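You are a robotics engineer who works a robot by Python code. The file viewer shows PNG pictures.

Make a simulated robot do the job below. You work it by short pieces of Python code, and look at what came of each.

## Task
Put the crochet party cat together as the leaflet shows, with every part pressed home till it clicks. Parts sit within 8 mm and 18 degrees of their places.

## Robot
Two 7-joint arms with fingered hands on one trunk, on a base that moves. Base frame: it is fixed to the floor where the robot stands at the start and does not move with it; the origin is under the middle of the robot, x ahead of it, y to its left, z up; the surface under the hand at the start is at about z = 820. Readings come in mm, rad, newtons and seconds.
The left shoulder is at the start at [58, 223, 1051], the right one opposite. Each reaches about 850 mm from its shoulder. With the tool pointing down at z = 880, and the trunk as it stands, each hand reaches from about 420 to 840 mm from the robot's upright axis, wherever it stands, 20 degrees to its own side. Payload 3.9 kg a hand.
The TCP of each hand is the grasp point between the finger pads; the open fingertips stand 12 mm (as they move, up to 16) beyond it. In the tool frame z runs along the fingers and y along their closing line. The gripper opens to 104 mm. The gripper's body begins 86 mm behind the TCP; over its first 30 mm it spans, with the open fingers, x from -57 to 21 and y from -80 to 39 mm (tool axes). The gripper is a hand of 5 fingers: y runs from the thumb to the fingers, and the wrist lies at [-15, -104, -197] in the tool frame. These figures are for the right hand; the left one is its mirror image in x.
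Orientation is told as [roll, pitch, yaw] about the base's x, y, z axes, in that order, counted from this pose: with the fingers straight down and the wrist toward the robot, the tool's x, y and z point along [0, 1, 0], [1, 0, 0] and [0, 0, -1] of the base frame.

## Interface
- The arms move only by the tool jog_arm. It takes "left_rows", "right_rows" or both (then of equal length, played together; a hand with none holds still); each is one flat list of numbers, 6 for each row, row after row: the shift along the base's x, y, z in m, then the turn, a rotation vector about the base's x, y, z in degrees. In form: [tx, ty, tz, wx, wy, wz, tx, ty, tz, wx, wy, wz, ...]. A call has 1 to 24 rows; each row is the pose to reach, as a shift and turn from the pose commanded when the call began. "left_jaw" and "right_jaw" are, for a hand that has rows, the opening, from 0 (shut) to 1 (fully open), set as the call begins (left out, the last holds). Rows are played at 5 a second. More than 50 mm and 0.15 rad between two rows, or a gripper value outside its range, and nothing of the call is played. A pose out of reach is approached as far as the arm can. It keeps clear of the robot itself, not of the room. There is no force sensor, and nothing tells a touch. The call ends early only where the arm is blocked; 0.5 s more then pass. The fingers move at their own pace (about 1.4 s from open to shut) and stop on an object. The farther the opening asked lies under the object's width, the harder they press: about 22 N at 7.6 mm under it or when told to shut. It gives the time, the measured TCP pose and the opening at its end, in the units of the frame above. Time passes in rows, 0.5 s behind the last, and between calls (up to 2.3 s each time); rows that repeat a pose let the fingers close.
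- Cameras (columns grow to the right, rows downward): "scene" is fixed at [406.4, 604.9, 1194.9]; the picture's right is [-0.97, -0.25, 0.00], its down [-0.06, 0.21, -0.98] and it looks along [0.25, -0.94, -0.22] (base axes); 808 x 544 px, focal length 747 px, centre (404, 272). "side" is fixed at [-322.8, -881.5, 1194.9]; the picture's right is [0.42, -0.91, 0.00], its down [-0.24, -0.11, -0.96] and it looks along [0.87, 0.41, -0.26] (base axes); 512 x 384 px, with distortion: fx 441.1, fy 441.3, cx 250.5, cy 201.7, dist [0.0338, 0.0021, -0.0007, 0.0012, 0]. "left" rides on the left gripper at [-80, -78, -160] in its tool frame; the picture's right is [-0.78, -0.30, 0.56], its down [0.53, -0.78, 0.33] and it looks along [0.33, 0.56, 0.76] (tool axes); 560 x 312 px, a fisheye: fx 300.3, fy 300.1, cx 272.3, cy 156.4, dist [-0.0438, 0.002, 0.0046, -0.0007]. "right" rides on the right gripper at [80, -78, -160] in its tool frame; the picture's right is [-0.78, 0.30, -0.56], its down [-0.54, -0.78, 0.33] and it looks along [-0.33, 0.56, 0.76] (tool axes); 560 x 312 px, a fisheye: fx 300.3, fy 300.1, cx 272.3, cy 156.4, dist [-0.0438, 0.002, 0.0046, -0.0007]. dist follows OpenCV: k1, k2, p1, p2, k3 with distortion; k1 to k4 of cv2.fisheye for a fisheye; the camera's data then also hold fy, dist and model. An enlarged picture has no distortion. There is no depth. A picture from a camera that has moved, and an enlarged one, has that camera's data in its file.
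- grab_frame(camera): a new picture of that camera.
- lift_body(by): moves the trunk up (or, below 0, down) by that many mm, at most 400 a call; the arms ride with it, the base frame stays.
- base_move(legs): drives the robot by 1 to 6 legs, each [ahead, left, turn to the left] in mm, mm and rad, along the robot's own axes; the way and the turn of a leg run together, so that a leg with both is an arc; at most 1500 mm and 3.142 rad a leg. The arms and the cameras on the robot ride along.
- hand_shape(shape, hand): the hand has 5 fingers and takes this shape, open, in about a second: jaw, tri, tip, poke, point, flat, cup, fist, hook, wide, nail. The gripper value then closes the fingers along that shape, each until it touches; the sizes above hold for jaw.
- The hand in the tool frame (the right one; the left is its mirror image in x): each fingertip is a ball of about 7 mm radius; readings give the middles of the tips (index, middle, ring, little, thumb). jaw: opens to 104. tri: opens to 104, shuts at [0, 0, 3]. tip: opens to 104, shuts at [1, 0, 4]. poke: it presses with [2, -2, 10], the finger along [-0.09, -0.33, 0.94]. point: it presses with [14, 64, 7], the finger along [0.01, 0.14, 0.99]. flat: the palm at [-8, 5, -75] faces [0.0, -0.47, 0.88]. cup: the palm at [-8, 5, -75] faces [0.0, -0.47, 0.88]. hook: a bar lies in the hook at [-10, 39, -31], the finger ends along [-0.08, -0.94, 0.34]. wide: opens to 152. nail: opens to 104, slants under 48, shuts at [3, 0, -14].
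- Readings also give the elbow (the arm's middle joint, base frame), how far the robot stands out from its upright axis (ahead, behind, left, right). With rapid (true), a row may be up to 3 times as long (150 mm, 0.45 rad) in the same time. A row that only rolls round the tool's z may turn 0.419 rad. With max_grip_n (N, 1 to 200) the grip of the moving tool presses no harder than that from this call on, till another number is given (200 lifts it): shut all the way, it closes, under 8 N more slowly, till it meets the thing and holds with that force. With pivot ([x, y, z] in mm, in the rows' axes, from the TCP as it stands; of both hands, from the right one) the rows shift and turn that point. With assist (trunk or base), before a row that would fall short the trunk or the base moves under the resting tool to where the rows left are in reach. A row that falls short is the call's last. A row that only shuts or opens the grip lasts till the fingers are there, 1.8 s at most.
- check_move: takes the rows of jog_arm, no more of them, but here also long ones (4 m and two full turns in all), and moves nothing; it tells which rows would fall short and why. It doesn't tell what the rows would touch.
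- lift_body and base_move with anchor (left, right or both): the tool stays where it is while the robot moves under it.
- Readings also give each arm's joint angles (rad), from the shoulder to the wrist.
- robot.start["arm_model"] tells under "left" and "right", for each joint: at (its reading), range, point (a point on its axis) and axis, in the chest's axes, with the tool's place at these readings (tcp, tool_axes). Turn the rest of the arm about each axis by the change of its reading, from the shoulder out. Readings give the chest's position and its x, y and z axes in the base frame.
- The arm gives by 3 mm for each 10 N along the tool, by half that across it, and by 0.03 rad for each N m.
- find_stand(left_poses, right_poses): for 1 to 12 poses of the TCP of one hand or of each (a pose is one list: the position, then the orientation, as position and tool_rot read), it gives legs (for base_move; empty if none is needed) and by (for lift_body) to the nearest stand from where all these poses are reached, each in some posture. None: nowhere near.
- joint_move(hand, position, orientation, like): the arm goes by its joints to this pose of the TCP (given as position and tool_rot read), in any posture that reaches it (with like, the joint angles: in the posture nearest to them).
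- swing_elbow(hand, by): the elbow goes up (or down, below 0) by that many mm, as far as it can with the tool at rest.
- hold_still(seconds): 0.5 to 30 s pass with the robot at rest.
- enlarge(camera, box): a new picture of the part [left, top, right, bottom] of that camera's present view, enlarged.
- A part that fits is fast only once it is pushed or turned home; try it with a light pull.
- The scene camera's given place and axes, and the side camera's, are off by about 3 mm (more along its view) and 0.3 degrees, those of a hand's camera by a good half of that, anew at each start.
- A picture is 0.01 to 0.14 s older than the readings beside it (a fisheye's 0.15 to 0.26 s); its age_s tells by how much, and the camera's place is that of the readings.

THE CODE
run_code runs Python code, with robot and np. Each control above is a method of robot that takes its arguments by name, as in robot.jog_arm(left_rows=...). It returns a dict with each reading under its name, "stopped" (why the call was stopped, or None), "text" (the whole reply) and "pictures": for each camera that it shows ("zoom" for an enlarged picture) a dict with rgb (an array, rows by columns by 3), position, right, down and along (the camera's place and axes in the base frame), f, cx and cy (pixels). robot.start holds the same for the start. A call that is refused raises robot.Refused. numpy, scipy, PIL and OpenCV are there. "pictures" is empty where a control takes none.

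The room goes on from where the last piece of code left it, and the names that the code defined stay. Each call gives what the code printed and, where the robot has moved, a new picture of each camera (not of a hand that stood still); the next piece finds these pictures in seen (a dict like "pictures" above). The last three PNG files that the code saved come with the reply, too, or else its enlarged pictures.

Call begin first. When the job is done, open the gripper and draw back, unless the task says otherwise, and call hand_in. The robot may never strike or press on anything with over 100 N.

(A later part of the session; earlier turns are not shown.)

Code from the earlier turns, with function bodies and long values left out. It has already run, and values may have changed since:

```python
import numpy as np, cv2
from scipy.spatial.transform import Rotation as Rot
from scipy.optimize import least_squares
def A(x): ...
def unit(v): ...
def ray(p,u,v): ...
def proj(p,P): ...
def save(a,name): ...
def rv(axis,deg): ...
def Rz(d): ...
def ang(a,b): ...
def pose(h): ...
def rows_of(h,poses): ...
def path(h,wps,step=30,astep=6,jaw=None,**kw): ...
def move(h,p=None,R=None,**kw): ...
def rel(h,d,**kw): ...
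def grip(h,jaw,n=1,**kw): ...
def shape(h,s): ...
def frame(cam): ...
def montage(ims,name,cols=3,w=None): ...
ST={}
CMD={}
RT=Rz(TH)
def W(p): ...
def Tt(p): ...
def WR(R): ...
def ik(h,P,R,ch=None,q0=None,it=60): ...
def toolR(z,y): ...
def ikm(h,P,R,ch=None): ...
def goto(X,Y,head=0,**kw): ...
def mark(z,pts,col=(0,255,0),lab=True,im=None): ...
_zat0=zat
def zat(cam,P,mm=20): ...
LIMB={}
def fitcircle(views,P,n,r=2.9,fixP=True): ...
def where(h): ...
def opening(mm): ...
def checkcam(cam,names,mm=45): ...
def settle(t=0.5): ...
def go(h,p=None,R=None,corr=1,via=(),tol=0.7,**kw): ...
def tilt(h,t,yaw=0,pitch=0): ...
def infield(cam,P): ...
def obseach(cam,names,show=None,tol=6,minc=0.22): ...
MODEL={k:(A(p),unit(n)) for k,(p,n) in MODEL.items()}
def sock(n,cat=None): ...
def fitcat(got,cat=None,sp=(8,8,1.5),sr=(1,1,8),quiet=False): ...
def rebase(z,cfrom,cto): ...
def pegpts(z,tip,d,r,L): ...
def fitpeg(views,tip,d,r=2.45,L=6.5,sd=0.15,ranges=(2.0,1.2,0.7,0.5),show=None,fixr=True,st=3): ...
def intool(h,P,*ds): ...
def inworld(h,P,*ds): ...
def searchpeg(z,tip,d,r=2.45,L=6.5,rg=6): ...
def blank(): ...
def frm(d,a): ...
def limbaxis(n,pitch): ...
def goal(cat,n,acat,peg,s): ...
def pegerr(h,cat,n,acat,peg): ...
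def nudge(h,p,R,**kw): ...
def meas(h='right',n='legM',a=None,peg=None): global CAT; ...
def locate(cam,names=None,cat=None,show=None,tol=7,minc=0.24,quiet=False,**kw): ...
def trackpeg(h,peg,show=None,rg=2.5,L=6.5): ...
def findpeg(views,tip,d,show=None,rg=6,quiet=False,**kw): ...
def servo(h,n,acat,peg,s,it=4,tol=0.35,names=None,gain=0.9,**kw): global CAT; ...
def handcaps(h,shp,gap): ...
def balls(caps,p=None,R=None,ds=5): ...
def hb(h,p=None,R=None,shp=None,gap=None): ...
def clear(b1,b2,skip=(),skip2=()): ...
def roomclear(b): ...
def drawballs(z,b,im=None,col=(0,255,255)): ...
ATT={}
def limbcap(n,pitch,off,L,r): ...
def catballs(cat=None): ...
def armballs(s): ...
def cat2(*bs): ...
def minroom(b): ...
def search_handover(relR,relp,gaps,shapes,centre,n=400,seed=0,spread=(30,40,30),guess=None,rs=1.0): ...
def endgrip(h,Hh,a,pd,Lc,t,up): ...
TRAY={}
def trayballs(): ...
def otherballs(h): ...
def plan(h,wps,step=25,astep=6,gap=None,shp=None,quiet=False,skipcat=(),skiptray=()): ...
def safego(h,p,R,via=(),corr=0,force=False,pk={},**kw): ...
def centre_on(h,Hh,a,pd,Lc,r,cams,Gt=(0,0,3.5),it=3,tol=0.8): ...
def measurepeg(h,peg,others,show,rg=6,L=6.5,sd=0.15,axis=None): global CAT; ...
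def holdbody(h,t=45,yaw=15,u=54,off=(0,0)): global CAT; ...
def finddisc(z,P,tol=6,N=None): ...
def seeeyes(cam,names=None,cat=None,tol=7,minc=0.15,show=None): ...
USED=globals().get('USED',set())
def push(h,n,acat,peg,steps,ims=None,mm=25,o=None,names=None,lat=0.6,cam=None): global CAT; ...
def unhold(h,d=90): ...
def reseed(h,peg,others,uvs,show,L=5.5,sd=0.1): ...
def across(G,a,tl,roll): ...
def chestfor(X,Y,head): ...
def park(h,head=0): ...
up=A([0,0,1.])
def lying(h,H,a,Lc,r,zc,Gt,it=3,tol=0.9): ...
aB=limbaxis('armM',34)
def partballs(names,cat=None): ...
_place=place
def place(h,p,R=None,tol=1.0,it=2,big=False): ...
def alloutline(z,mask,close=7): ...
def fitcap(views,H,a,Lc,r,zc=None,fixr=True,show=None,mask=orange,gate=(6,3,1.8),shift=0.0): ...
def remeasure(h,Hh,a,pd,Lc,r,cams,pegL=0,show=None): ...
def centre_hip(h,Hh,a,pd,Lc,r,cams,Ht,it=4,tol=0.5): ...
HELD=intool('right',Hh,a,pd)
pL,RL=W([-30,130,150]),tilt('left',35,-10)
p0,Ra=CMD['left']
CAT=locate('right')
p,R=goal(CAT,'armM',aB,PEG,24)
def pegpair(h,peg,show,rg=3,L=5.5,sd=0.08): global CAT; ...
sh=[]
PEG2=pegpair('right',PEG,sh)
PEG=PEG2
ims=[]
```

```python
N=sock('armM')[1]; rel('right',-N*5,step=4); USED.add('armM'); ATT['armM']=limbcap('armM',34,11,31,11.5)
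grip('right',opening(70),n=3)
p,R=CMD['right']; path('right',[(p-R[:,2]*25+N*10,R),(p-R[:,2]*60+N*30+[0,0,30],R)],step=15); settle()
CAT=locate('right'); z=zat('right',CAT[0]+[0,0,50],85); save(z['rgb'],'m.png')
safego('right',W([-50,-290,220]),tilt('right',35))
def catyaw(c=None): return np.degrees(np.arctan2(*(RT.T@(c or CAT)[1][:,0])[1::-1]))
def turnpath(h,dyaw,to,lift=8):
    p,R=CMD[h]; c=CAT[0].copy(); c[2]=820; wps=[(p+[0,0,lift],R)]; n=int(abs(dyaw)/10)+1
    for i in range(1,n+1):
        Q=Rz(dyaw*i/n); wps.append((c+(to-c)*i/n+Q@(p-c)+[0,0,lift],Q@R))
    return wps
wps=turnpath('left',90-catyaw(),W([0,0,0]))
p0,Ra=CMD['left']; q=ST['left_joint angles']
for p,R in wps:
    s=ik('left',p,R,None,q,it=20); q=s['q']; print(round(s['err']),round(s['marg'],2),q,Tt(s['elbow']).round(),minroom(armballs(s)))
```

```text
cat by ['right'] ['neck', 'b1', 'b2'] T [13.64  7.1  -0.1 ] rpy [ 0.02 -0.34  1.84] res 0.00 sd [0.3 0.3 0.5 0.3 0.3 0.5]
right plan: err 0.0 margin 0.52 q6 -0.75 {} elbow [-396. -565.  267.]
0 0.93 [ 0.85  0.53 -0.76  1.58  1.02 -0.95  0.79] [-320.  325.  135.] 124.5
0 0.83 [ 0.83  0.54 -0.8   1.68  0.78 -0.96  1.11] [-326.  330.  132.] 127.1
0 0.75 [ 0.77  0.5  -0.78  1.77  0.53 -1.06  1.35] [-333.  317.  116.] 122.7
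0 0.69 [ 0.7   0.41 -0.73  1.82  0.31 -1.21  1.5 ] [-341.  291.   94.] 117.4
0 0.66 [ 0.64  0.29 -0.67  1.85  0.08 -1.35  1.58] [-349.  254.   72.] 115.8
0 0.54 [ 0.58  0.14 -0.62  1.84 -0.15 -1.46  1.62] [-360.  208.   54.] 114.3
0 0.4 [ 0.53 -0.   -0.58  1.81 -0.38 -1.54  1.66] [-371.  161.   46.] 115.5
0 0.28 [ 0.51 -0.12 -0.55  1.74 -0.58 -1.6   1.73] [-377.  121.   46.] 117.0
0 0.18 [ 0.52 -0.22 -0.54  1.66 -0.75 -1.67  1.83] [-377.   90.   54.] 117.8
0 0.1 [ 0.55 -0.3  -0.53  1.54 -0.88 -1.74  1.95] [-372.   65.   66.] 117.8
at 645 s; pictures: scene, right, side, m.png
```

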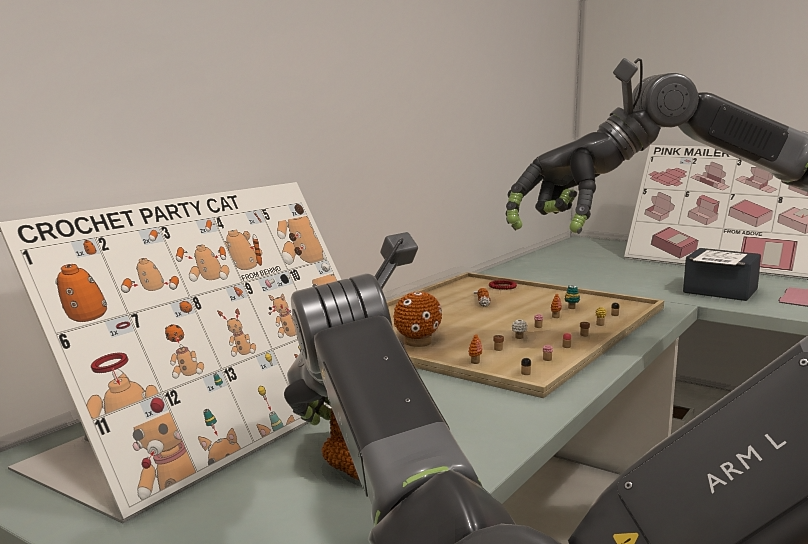

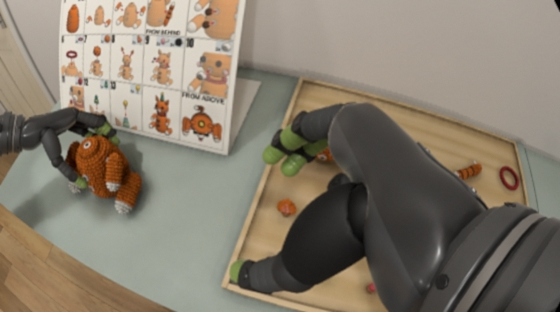

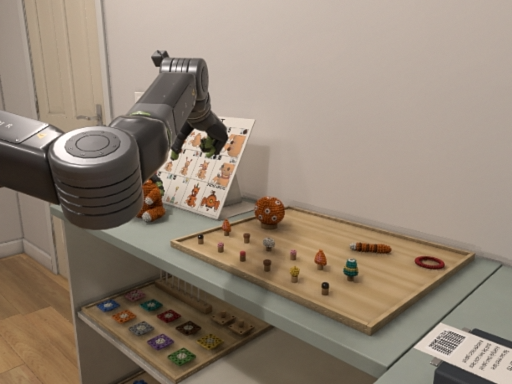

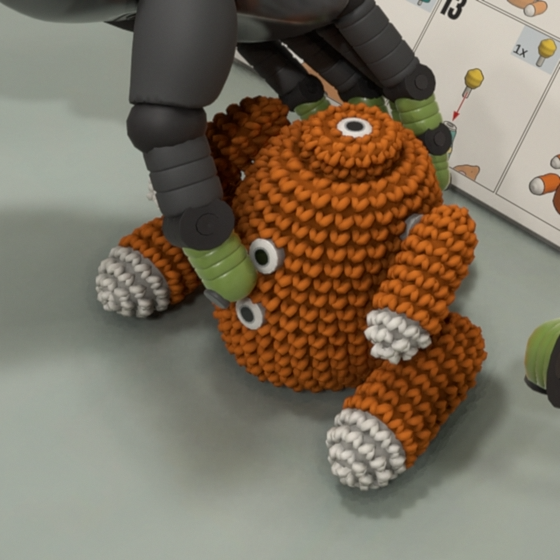

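```python
dy=80-catyaw(); to=W([-20,5,0]); wps=turnpath('left',dy,to)
r=robot.check_move(left_rows=rows_of('left',wps)); print(r['text'][:200])
assert 'every row is in reach' in r['text']
z0=pose('left')[0][2]; incat=intool('left',CAT[0],*CAT[1].T)
ok=path('left',wps,step=10,astep=4); settle(); where('left'); print(ok)
q=inworld('left',*incat); CAT=(q[0],np.stack(q[1:],1)); c=locate('right',tol=9,sp=(8,8,8),sr=(3,3,8)); blank()
```

```text
every row is in reach
left fingertips at the last pose, as now bent (base frame): [[639.0, -72.0, 886.0], [631.0, -63.0, 875.0], [615.0, -57.0, 867.0], [601.0, -45.0, 867.0], [583.0, -137.0, 883.0]]
left T [-21.8   3.6  66. ] gap 68.9 cmd err [-0.3  0.3  1.1] 0.3 elbow [-342.  161.   60.] q [0.635, 0.012, -0.796, 1.766, -0.485, -1.871, 2.046]
True
cat by ['right'] ['neck', 'b1', 'b2'] T [-18.93   4.3    9.33] rpy [-1.68 -0.11 81.14] res 0.00 sd [0.4 0.4 0.6 0.4 0.3 0.4]
at 652 s; pictures: scene, left, side, z.png
```

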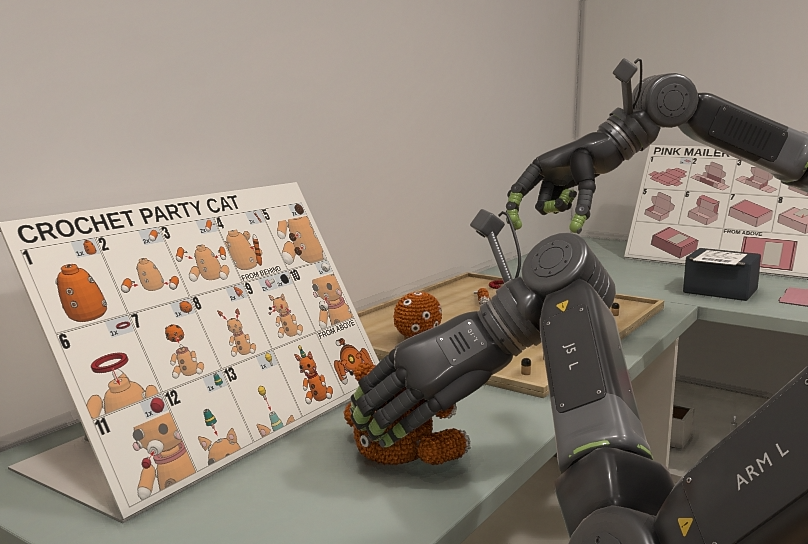

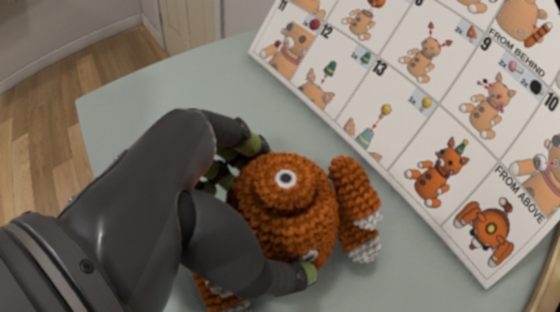

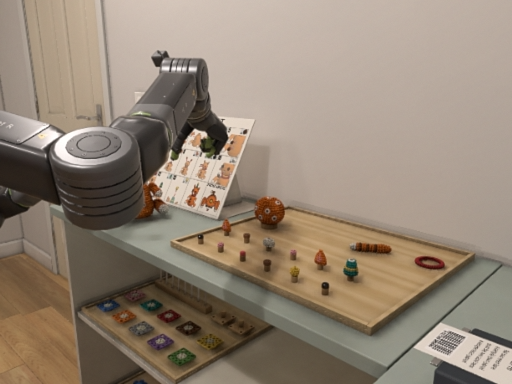

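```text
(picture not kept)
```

```python
rel('left',[0,0,-9],step=3); settle(); unhold('left',95)
CAT=(A([c[0][0],c[0][1],820]),RT@Rz(81)); p,R=CMD['left']
safego('left',W([-30,135,130]),tilt('left',45,-10),via=[(W([-75,30,190]),tilt('left',35,40))])
safego('right',W([-40,-150,130]),tilt('right',45,-5))
cr=locate('right',tol=8); CAT=cr
MODEL['tail']=(A([42.2,0,25]),A([1.,0,0]))
sh=[]; gl=seeeyes('left',['neck','tail'],show=sh,minc=0.1); gs=seeeyes('scene',['neck','tail'],show=sh,minc=0.1); print([g[0] for g in gl],[g[0] for g in gs])
z=zat('left',CAT[0]+[0,0,50],80); montage([z['rgb']]+[cv2.resize(s,(280,280)) for s in sh],'m.png',cols=3)
```

```text
left plan: err 0.0 margin 0.01 q6 -0.92 {} elbow [-376.  419.  187.]
right plan: err 0.0 margin 0.54 q6 -0.92 {} elbow [-355. -506.  179.]
cat by ['right'] ['neck', 'b1', 'b2'] T [-17.82   3.62  -0.26] rpy [ 0.02  0.03 80.08] res 0.00 sd [0.3 0.2 0.5 0.3 0.3 0.4]
['neck', 'tail'] ['neck']
at 664 s; pictures: scene, right, left, side, m.png
```

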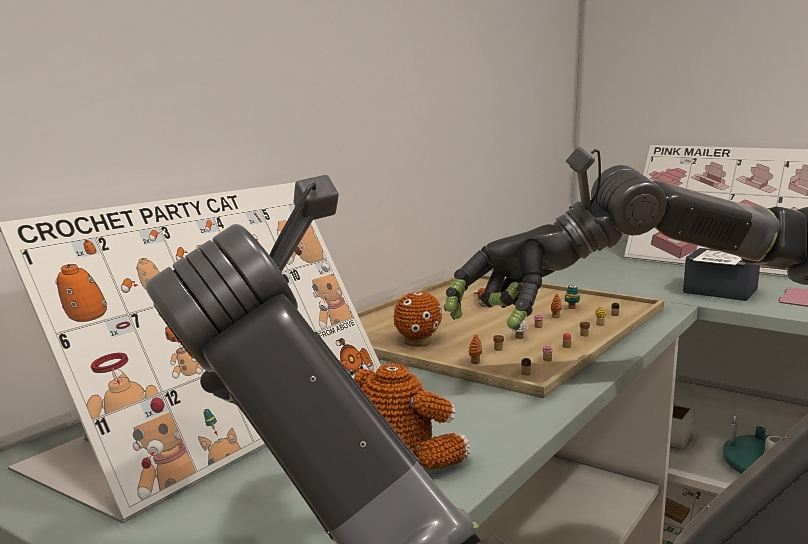

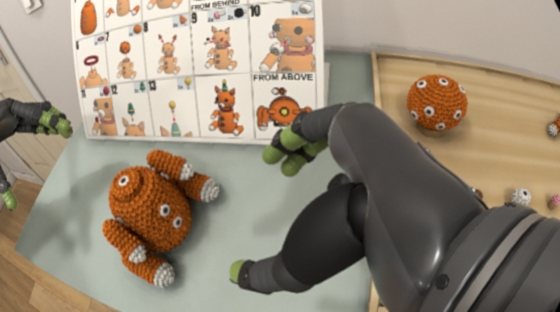

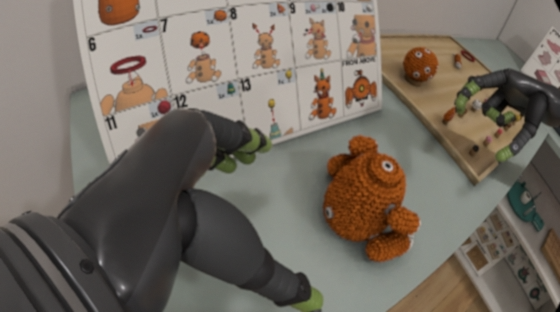

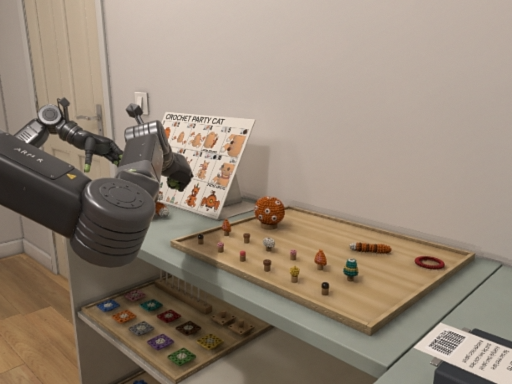

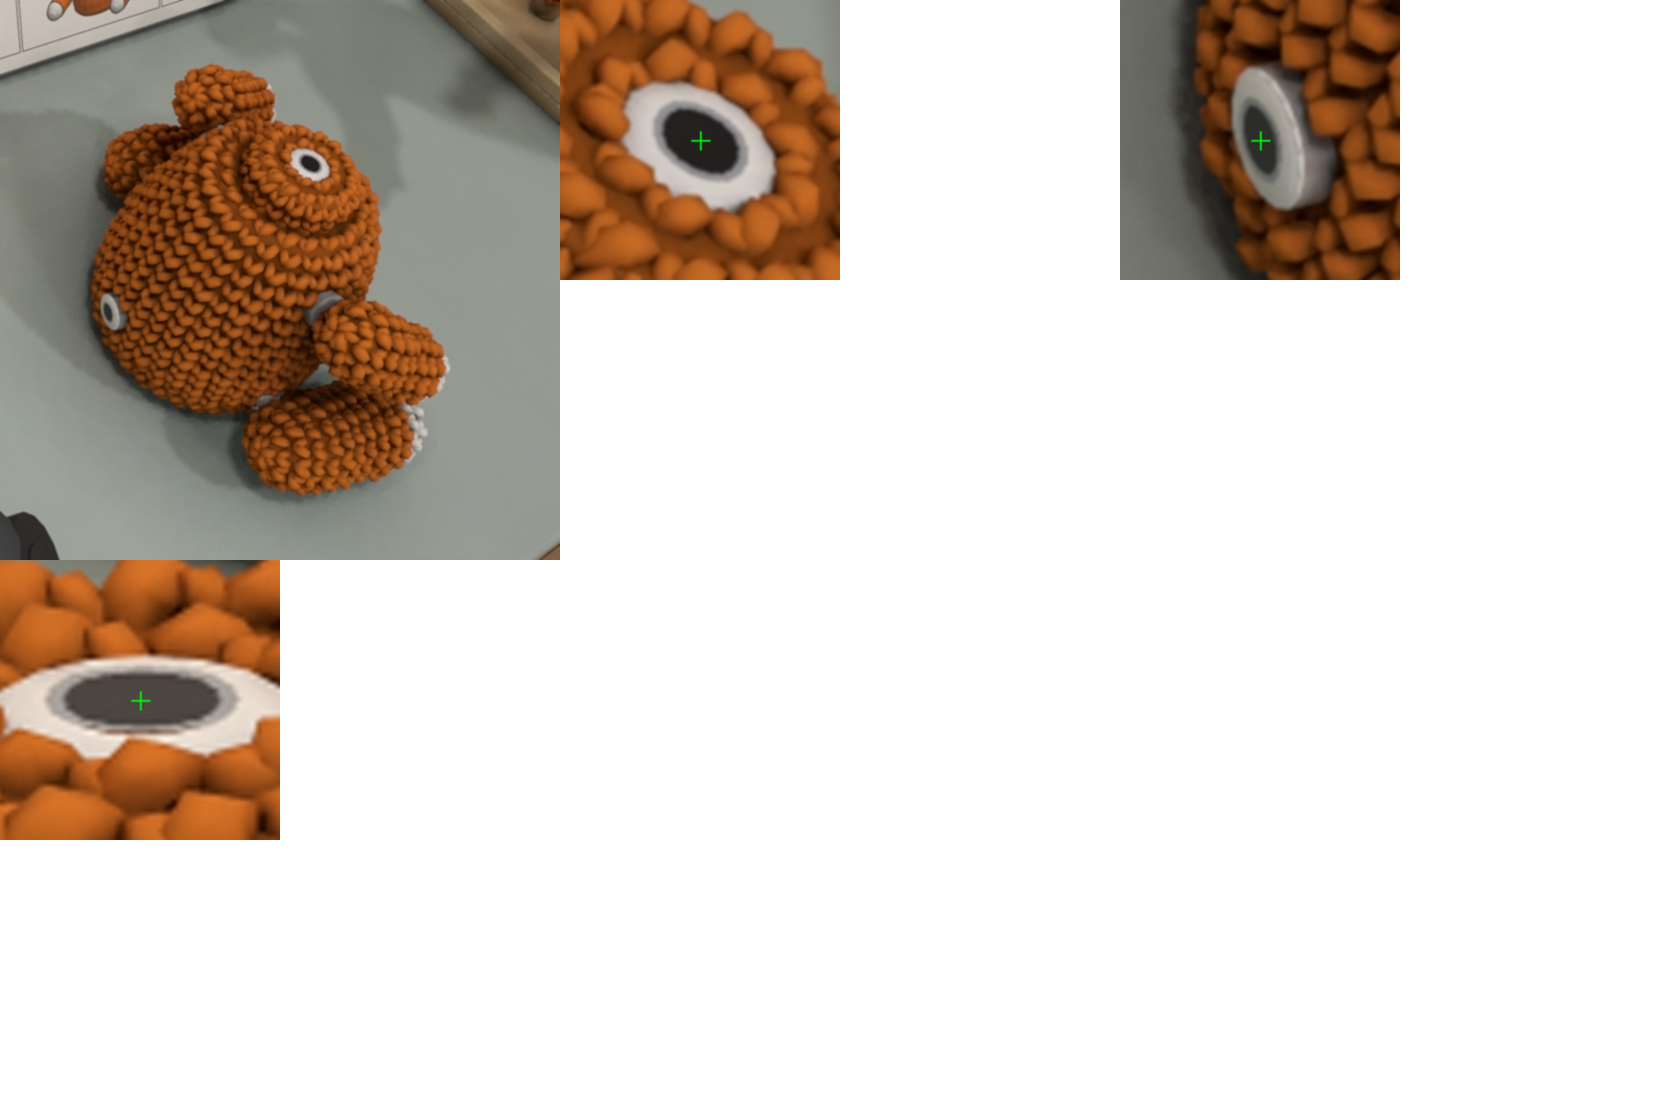

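```python
TV=[gl]
safego('left',W([-60,150,110]),tilt('left',60,5)); TV.append(seeeyes('left',['neck','tail'],minc=0.1))
park('left'); park('right'); shape('right','tip'); grip('right',opening(34)); shape('left','tri'); grip('left',opening(40))
goto(-500,-370,15)
TV.append(seeeyes('scene',['neck','tail'],minc=0.1)); TV.append(seeeyes('left',['neck','tail'],minc=0.1)); TV=[g for g in TV if len(g)==2]; print([g[0][1]['cam'] for g in TV])
def res(x):
    out=[]
    for i,g in enumerate(TV):
        t=x[3+3*i:6+3*i]
        for n,z,k in g:
            o,d=ray(z,*k); out+=list(np.cross(CAT[0]+CAT[1]@(x[:3] if n=='tail' else MODEL[n][0])+t-o,d)/0.1)
        out+=list(t/1.2)
    return np.r_[out,x[1]/0.3]
s=least_squares(res,np.r_[42,0,25,np.zeros(3*len(TV))]); print(s.x[:3],np.sqrt(np.diag(np.linalg.inv(s.jac.T@s.jac)))[:3])
vs=[(z,k) for g in TV for n,z,k in g if n=='tail']; nf=fitcircle(vs,CAT[0]+CAT[1]@s.x[:3],CAT[1][:,0],3.25); print(CAT[1].T@nf[0],nf[1:])
MODEL['tail']=(s.x[:3]*[1,0,1],A([1.,0,0]))
aT=A([0,np.sin(np.radians(18)),np.cos(np.radians(18))])
def rootgrip(H,a,pd,e,at=5):
    e=np.radians(e); z=pd*np.cos(e)-a*np.sin(e); x=-a*np.cos(e)-pd*np.sin(e); R=np.stack([x,np.cross(z,x),z],1); return H+a*at-z*3.5,R
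k=LIMB['tail']; a=unit(k['a']*[1,1,0]); pd=np.cross(a,up); H=k['H']
for tl in (25,40):
    R=toolR([0,0,-1],pd); R=rv(pd,tl)@R; R=R if R[:,2]@a<0 else rv(pd,-2*tl)@R; p=H+a*54-R[:,2]*3.5; sk=ikm('right',p,R); print(tl,round(sk['err']),round(sk['marg'],2),clear(hb('right',p,R),balls(TRAY['head'])))
    for e in (35,45):
        pl_,Rl=rootgrip(H,a,pd,e); peg=(Rl.T@(H+pd*17.5-pl_),Rl.T@pd,Rl.T@a); pi,Ri=goal(CAT,'tail',aT,peg,-8.7); b=hb('left',pi,Ri,'tri',14)
        print('   ',e,clear(hb('right',p,R,'tip',14),hb('left',pl_,Rl,'tri',36)),clear(b,catballs()),roomclear(b),round(ikm('left',pi,Ri,chestfor(-560,-10,0))['marg'],2))
blank()
```

```text
left plan: err 0.0 margin 0.64 q6 -0.85 {} elbow [-457.  403.  108.]
left plan: err 0.0 margin 0.46 q6 -1.10 {} elbow [-306.  406.  290.]
right plan: err 0.0 margin 0.49 q6 -1.00 {} elbow [-334. -533.  295.]
base at [-506. -381.] 15.5
['left', 'left', 'scene']
[42.04  0.15 27.08] [0.25 0.2  0.26]
[1.   0.   0.02] (np.float64(3.184408330854388), 3, np.float64(0.05811642075200257))
25 0 0.96 (150.1, 'palm', 'head')
    35 (-4.0, 'cam', 'cam') (0.4, 'f0t', 'body') {'table': (18.4, 'f3'), 'wall': (312.4, 'f3'), 'leaflet': (78.6, 'f3')} 0.93
    45 (-12.0, 'cam', 'cam') (-0.8, 'f0t', 'body') {'table': (20.3, 'tht'), 'wall': (315.6, 'f3'), 'leaflet': (86.4, 'f3')} 0.86
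40 0 0.86 (133.9, 'palm', 'head')
    35 (-1.8, 'wrist', 'cam') (0.4, 'f0t', 'body') {'table': (18.4, 'f3'), 'wall': (312.4, 'f3'), 'leaflet': (78.6, 'f3')} 0.93
    45 (-12.9, 'cam', 'cam') (-0.8, 'f0t', 'body') {'table': (20.3, 'tht'), 'wall': (315.6, 'f3'), 'leaflet': (86.4, 'f3')} 0.86
at 680 s; pictures: scene, right, left, side, z.png
```

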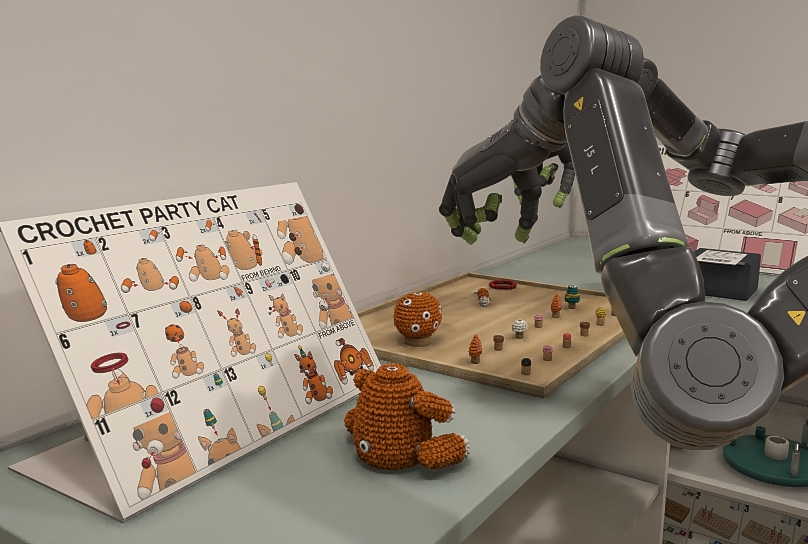

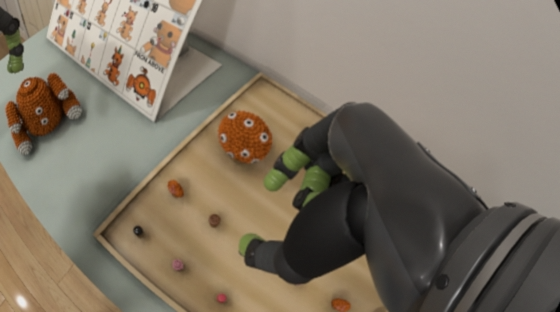

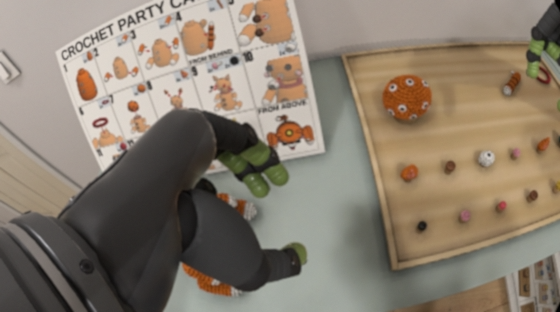

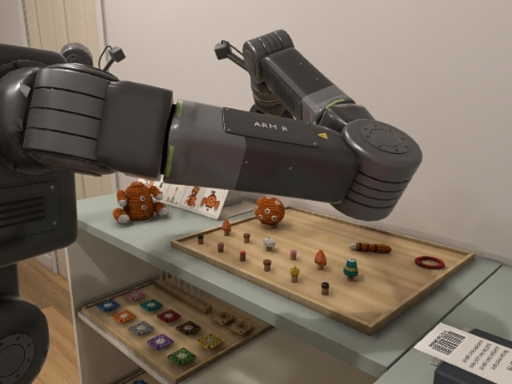

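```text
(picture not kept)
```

```python
def tailpinch(H,a,pd,tl,at=54):
    R=toolR([0,0,-1],pd); R=rv(np.cross(a,[0,0,-1]),0)@R; z=unit(-a*np.sin(np.radians(tl))+A([0,0,-1])*np.cos(np.radians(tl))); R=toolR(z,pd); return H+a*at-R[:,2]*3.5,R
for tl in (-10,0,15,30):
    p,R=tailpinch(H,a,pd,tl,58); o=[]
    for e in (20,25,30):
        pl_,Rl=rootgrip(H,a,pd,e); o.append(clear(hb('right',p,R,'tip',14),hb('left',pl_,Rl,'tri',36)))
    print(tl,o)
for e in (20,25,30):
    pl_,Rl=rootgrip(H,a,pd,e); peg=(Rl.T@(H+pd*17.5-pl_),Rl.T@pd,Rl.T@a); pi,Ri=goal(CAT,'tail',aT,peg,-8.7); b=hb('left',pi,Ri,'tri',14); s=ikm('left',pi,Ri,chestfor(-560,-10,0))
    print(e,clear(b,catballs()),roomclear(b)['table'],roomclear(hb('left',pi,Ri,'tri',34))['table'],round(s['marg'],2),roomclear(armballs(s))['table'],Tt(s['elbow']).round())
blank()
```

```text
-10 [(-1.9, 'f3', 'tht'), (-2.1, 'f3', 'tht'), (-2.4, 'f3', 'tht')]
0 [(6.2, 'f3', 'th'), (5.1, 'f3', 'th'), (4.0, 'f3', 'th')]
15 [(16.6, 'f3', 'th'), (15.3, 'f3', 'th'), (14.0, 'f3', 'th')]
30 [(28.8, 'wrist', 'cam'), (23.6, 'wrist', 'cam'), (11.4, 'cam', 'cam')]
20 (2.4, 'f0t', 'body') (4.4, 'f3') (4.4, 'f3') 1.05 (3.1, 'fore') [-318.  415.  186.]
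25 (1.7, 'f0t', 'body') (8.9, 'f3') (8.9, 'f3') 1.01 (18.9, 'fore') [-317.  423.  198.]
30 (1.0, 'f0t', 'body') (13.6, 'f3') (13.6, 'f3') 0.96 (34.3, 'fore') [-316.  429.  211.]
at 680 s; pictures: z.png
```

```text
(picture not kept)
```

```python
del TRAY['tail']
pg,Rg=tailpinch(H+[0,0,0.5],a,pd,25,56)
safego('right',pg+[0,0,35],Rg,via=[(pg+[0,0,110],Rg)]); where('right')
z=zat('right',H+a*35,58); sh=[]; H,a,_=fitcap([z],H,a,70,9.1,zc=837.2,show=sh); print(Tt(H),RT.T@a); pd=np.cross(a,up)
pg,Rg=tailpinch(H+[0,0,0.5],a,pd,25,56)
place('right',pg+[0,0,10],Rg,it=1); place('right',pg,Rg,it=1); where('right')
HELD=intool('right',H,a,pd)
grip('right',0.0,n=4,max_grip_n=15); where('right')
rel('right',[0,0,30],step=10); rel('right',RT@[-30,0,70]); settle()
Hh,a,pd=inworld('right',*HELD); vs=[zat(c,Hh+a*35,55) for c in ('right','side')]
montage(sh+[mark(z,proj(z,[Hh,Hh+a*70,Hh+pd*17.5])) for z in vs],'m.png',w=420)
```

```text
right plan: err 0.0 margin 0.54 q6 -1.08 {'table': (37.1, 'f0t')} elbow [-162. -769.  227.]
right T [ 189.4 -568.4   52.9] gap 35.6 cmd err [-0.1  0.  -2.9] 0.2 elbow [-161. -772.  239.] q [1.154, 0.887, -1.14, 1.494, 0.714, -1.056, 0.22]
[ 220.46 -612.7    17.2 ] [-0.58  0.82  0.  ]
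right T [ 188.7 -566.2   21.8] gap 35.6 cmd err [ 0.9 -1.5 -0.3] 0.3 elbow [-166. -772.  225.] q [1.1, 0.874, -1.15, 1.466, 0.684, -0.981, 0.208]
right T [ 188.6 -566.3   21.7] gap 14.6 cmd err [ 0.8 -1.6 -0.4] 0.3 elbow [-166. -772.  225.] q [1.1, 0.874, -1.15, 1.466, 0.684, -0.979, 0.208]
at 694 s; pictures: scene, right, side, m.png
```

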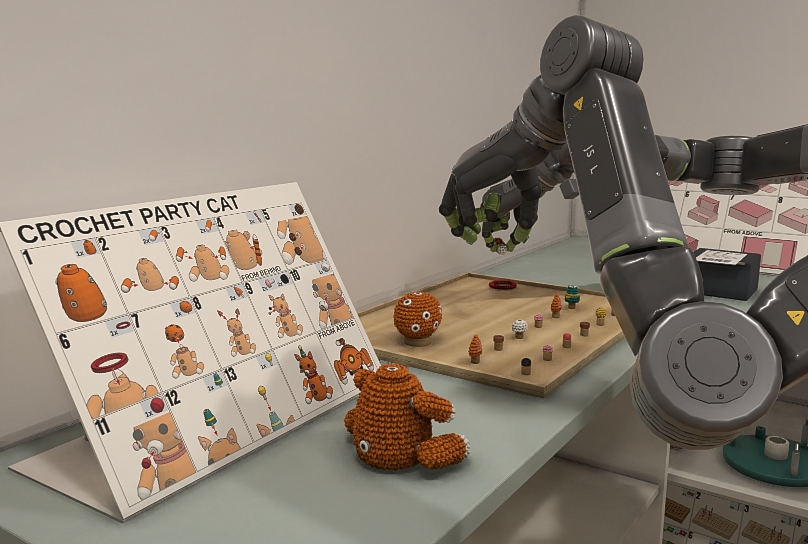

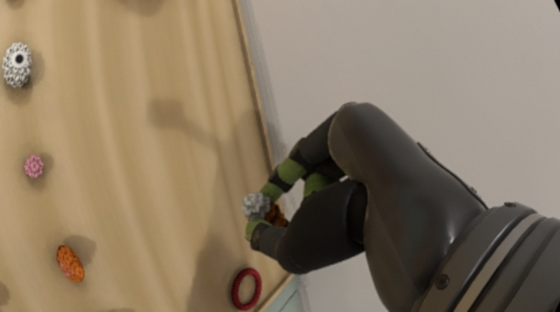

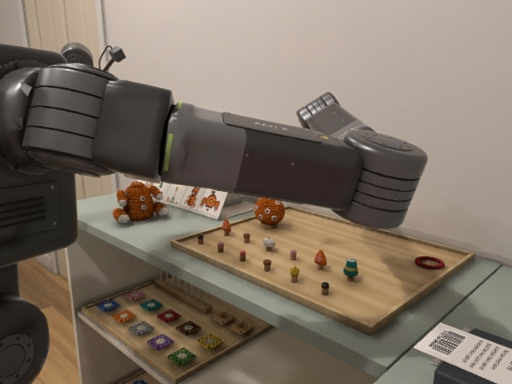

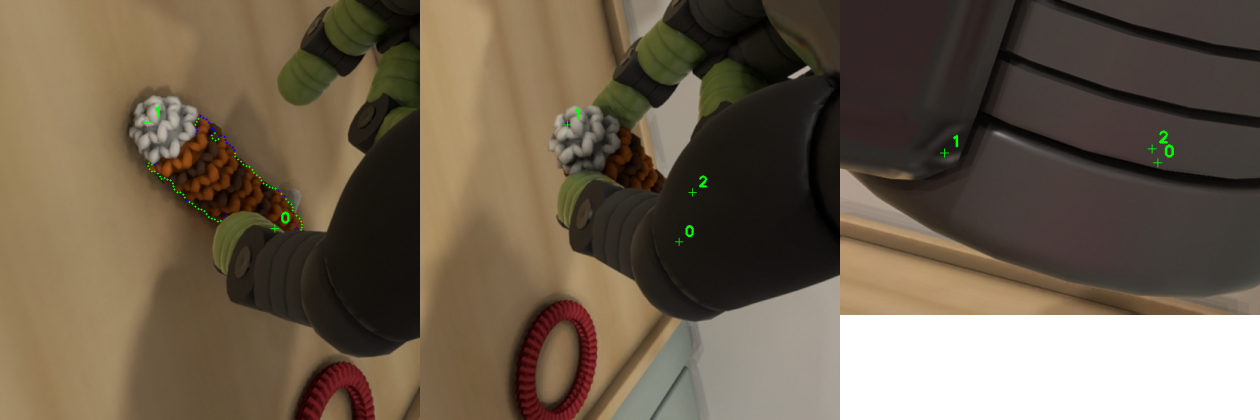

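```python
HELD=(HELD[0]-HELD[1]*3.5,HELD[1],HELD[2])
park('right'); goto(-560,-10,0)
Hh,a,pd=HELD; relp,relR=rootgrip(Hh,a,pd,27)
pr,Rr=search_handover(relR,relp,(14,36),('tip','tri'),[-80,-10,200],guess=WR(toolR([0.3,.7,-.6],[.7,-.3,0])),n=600,rs=1.1)
pl_,Rl=pr+Rr@relp,Rr@relR; print(RT.T@Rl[:,2],RT.T@Rl[:,1])
grip('left',opening(36))
safego('right',pr,Rr,step=25); where('right')
safego('left',pl_-Rl[:,2]*40,Rl); where('left')
Hh,a,pd=inworld('right',*HELD)
vs=[zat(c,Hh+a*30,55) for c in ('left','scene','side')]
montage([mark(z,proj(z,[Hh,Hh+a*70,Hh+pd*17.5])) for z in vs],'m.png',w=450)
```

```text
right plan: err 0.0 margin 0.48 q6 -1.25 {} elbow [-162. -794.  304.]
base at [-559.  -23.] -0.7
margin 0.42 clear 46 [-67.   7. 206.] zR [ 0.49  0.87 -0.05] yR [ 0.82 -0.44  0.37] [(array([ 0.2 ,  0.07, -0.5 ,  2.09, -0.13, -0.44,  1.47]), array([-465., -259.,    9.])), (array([ 0.23,  0.04, -0.76,  1.93, -1.35, -1.09,  2.39]), array([-456.,  202.,    9.]))]
[ 0.95 -0.32 -0.06] [0.32 0.88 0.35]
right plan: err 0.0 margin 0.25 q6 -0.44 {} elbow [-466. -258.    8.]
right T [-66.    8.5 207.5] gap 14.7 cmd err [0.7 1.1 1.5] 0.2 elbow [-432. -313.   23.] q [0.318, 0.237, -0.656, 2.094, -0.436, -0.513, 1.929]
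left plan: err 0.0 margin 0.12 q6 -0.94 {'hand': (22.0, 'th', 'th')} elbow [-494.  209.    2.]
left T [-83.2  35.2 165.5] gap 35.4 cmd err [-2.2  0.5  2.7] 0.4 elbow [-468.  234.    3.] q [0.201, 0.154, -0.852, 2.072, -1.335, -1.21, 2.374]
at 709 s; pictures: scene, right, left, side, m.png
```

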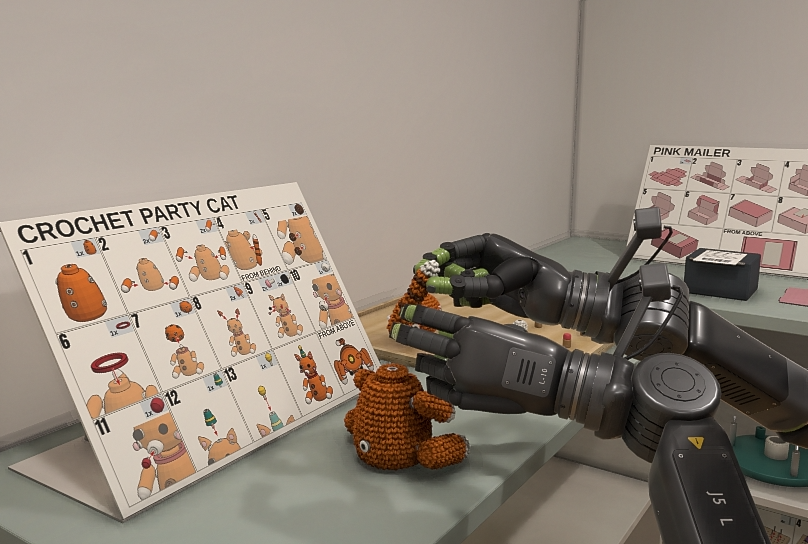

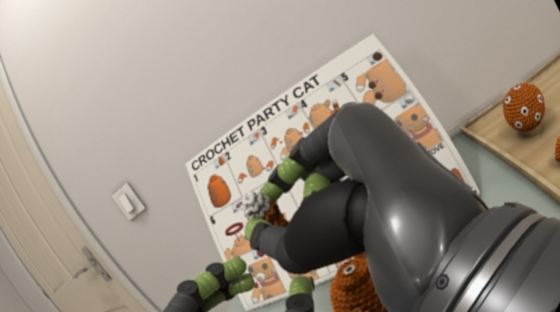

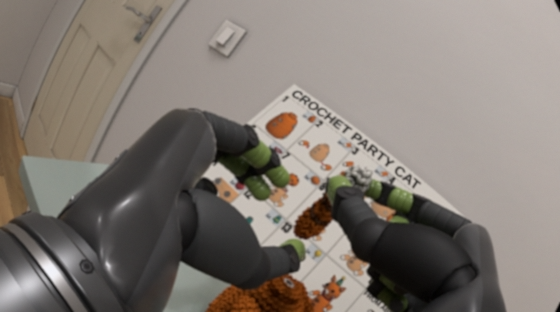

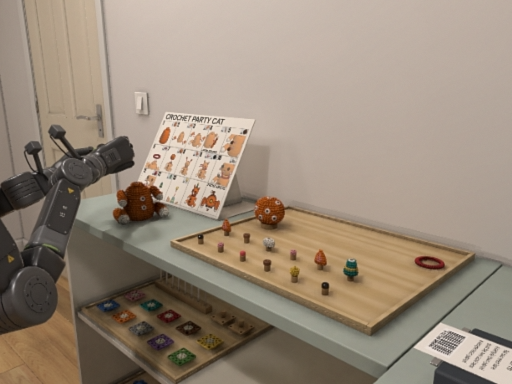

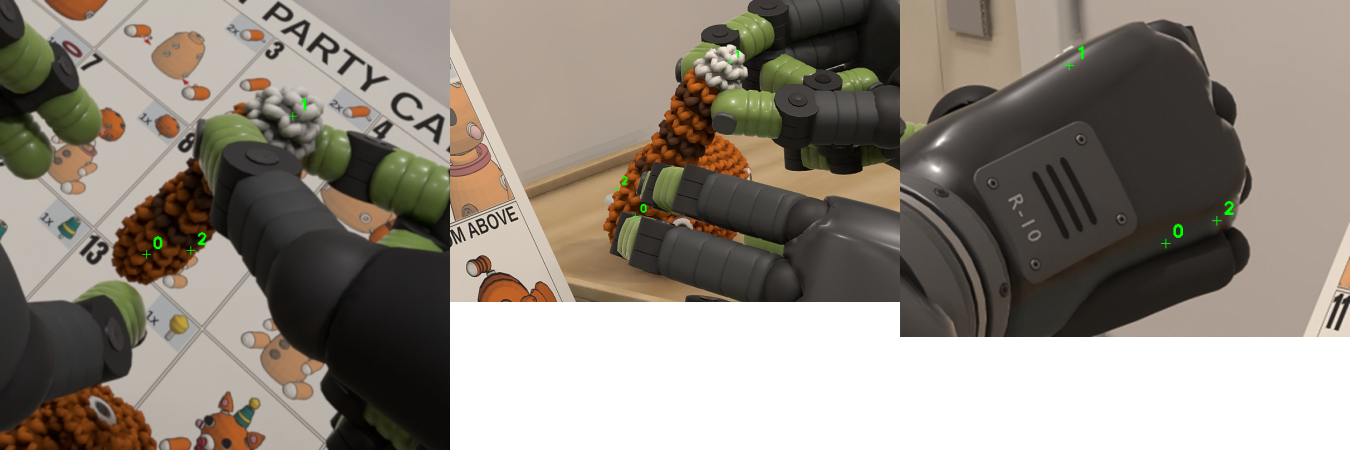

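```python
def tailmask(z):
    im=cv2.GaussianBlur(z['rgb'],(0,0),1.2).astype(float); r,g,b=im[...,0],im[...,1],im[...,2]
    return (((r>1.7*g)&(r>2.6*b)&(r>22))|((r>1.35*g)&(r>1.7*b)&(r<95)&(r>18))).astype(np.uint8)
pl_,Rl=rootgrip(Hh,a,pd,27); sgn=1 if (rv(a,15)@Rl[:,1])@pd<0 else -1
def rootgrip2(H,a,pd,roll=15): return rootgrip(H,a,rv(a,sgn*roll)@pd,27)
pl_,Rl=rootgrip2(Hh,a,pd); print('peg in tool',Rl.T@pd,clear(hb('right'),hb('left',pl_,Rl,'tri',36)))
safego('left',pl_-Rl[:,2]*45-a*10,Rl); where('left')
vs=[zat(c,Hh+a*22,42) for c in ('left','scene','right')]; sh=[]
H2,a2,_=fitcap(vs[:2],Hh,a,70,9.1,show=sh,mask=tailmask,shift=1.0); print(RT.T@(H2-Hh),ang(a,a2))
montage([mark(z,proj(z,[H2+pd*17.5]),im=s,col=(0,255,255)) for z,s in zip(vs,sh)],'m.png')
```

```text
peg in tool [-0.44 -0.26  0.86] (-4.2, 'cam', 'cam')
left plan: err 0.0 margin 0.37 q6 -1.22 {'hand': (3.6, 'fore', 'fore')} elbow [-465.  175.    8.]
left T [-81.7  25.6 151.3] gap 35.4 cmd err [ 2.7 -1.5 -2.4] 0.1 elbow [-466.  171.    8.] q [0.206, -0.037, -0.862, 1.864, -1.553, -1.386, 2.557]
[ 3.54 -0.22 -1.86] 0.20898867014163103
at 712 s; pictures: scene, left, side, m.png
```

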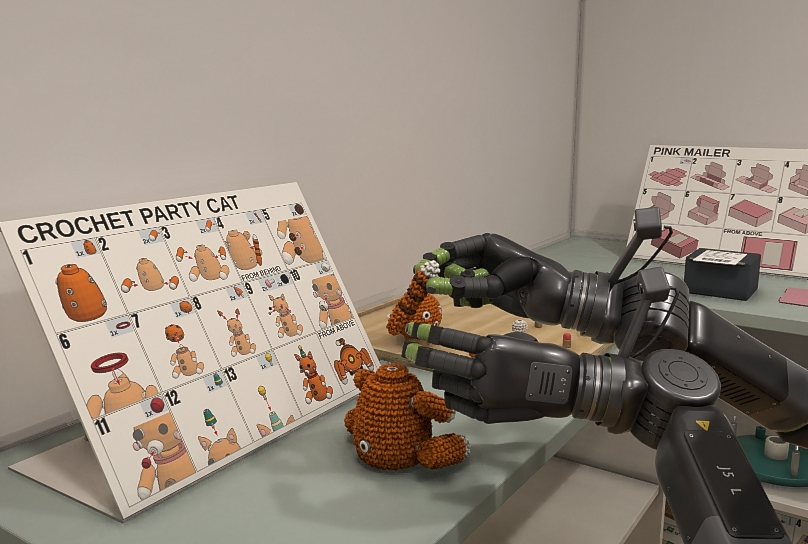

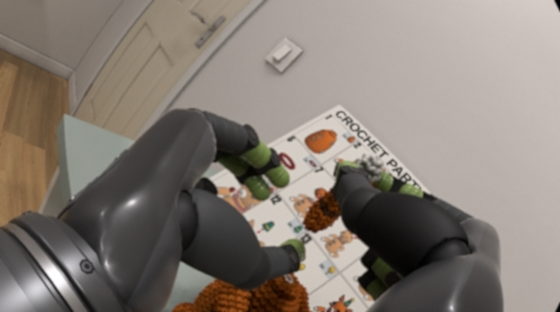

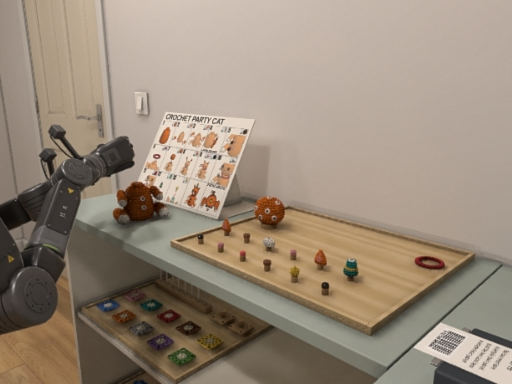

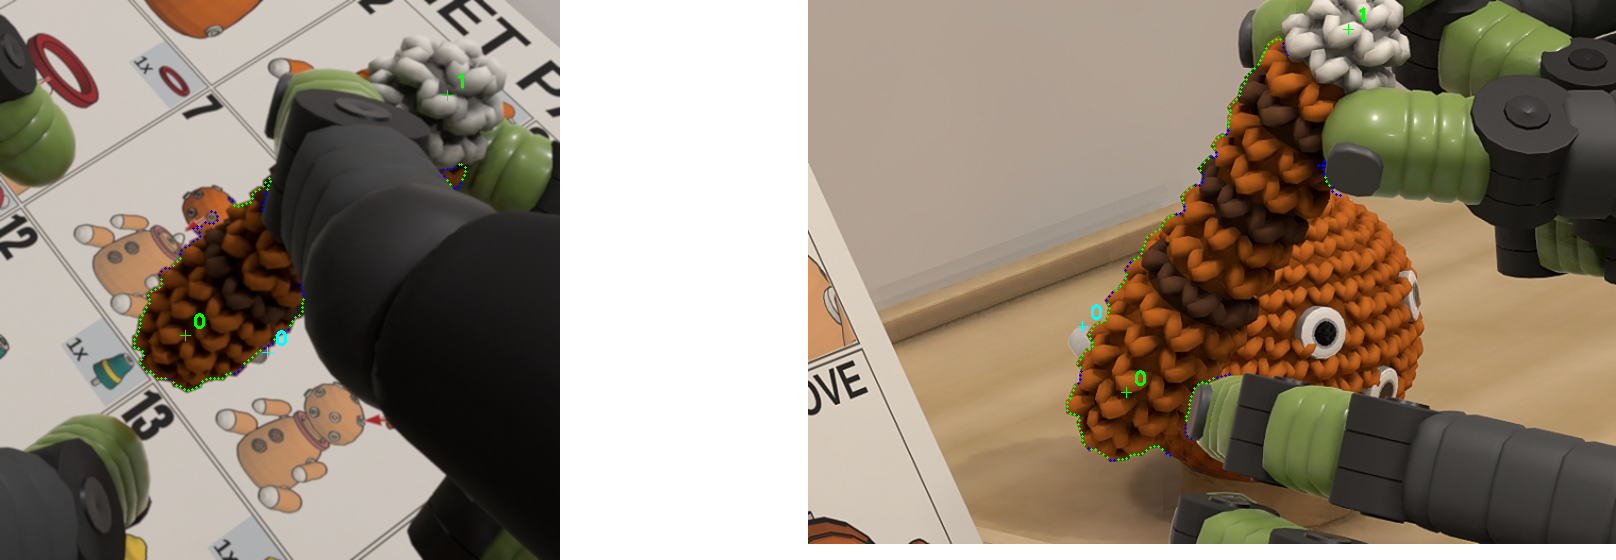

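```python
import inspect
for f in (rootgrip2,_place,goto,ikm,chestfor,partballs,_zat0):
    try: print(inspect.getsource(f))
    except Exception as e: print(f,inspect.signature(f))
where('left'); where('right'); print(Tt(H2),RT.T@a2,RT.T@pd,sgn, RT.T@aT if 'aT' in globals() else None, aT)
montage([frame('scene')['rgb'],frame('side')['rgb'],frame('left')['rgb'],frame('right')['rgb']],'a.png',2)
montage([zat(c,H2+a2*30,70)['rgb'] for c in ('scene','side','left','right')],'b.png',2)
```

```text
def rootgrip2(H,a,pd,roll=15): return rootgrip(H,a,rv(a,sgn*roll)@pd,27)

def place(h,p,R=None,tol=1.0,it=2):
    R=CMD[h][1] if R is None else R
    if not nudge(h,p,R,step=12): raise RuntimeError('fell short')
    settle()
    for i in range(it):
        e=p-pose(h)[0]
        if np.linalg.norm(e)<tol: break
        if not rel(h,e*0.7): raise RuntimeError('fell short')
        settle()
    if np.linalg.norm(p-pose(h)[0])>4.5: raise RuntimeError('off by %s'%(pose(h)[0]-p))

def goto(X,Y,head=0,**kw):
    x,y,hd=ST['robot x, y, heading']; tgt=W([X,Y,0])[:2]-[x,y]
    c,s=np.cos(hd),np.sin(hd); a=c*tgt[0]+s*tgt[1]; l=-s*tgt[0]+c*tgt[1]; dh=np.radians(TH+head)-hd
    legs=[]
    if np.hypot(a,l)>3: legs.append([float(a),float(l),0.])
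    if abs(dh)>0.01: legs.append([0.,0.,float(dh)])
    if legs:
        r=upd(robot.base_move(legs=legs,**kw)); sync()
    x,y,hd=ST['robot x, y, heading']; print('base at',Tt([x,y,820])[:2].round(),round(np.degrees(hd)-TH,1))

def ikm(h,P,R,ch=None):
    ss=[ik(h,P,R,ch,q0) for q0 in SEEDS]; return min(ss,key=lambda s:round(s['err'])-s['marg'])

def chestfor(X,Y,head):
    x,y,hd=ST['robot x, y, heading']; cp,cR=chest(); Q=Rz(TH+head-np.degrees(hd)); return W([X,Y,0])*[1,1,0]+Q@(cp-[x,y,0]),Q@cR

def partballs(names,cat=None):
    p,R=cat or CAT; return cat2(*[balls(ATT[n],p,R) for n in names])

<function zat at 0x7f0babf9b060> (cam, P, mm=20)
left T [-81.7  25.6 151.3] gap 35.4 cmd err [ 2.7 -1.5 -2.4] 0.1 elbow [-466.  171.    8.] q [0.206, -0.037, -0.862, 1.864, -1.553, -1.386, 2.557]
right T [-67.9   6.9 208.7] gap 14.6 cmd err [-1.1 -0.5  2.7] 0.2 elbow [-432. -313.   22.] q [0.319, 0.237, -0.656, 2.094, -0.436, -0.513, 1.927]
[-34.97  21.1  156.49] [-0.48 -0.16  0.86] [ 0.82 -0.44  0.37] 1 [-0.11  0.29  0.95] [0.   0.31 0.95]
at 712 s; pictures: a.png, b.png
```

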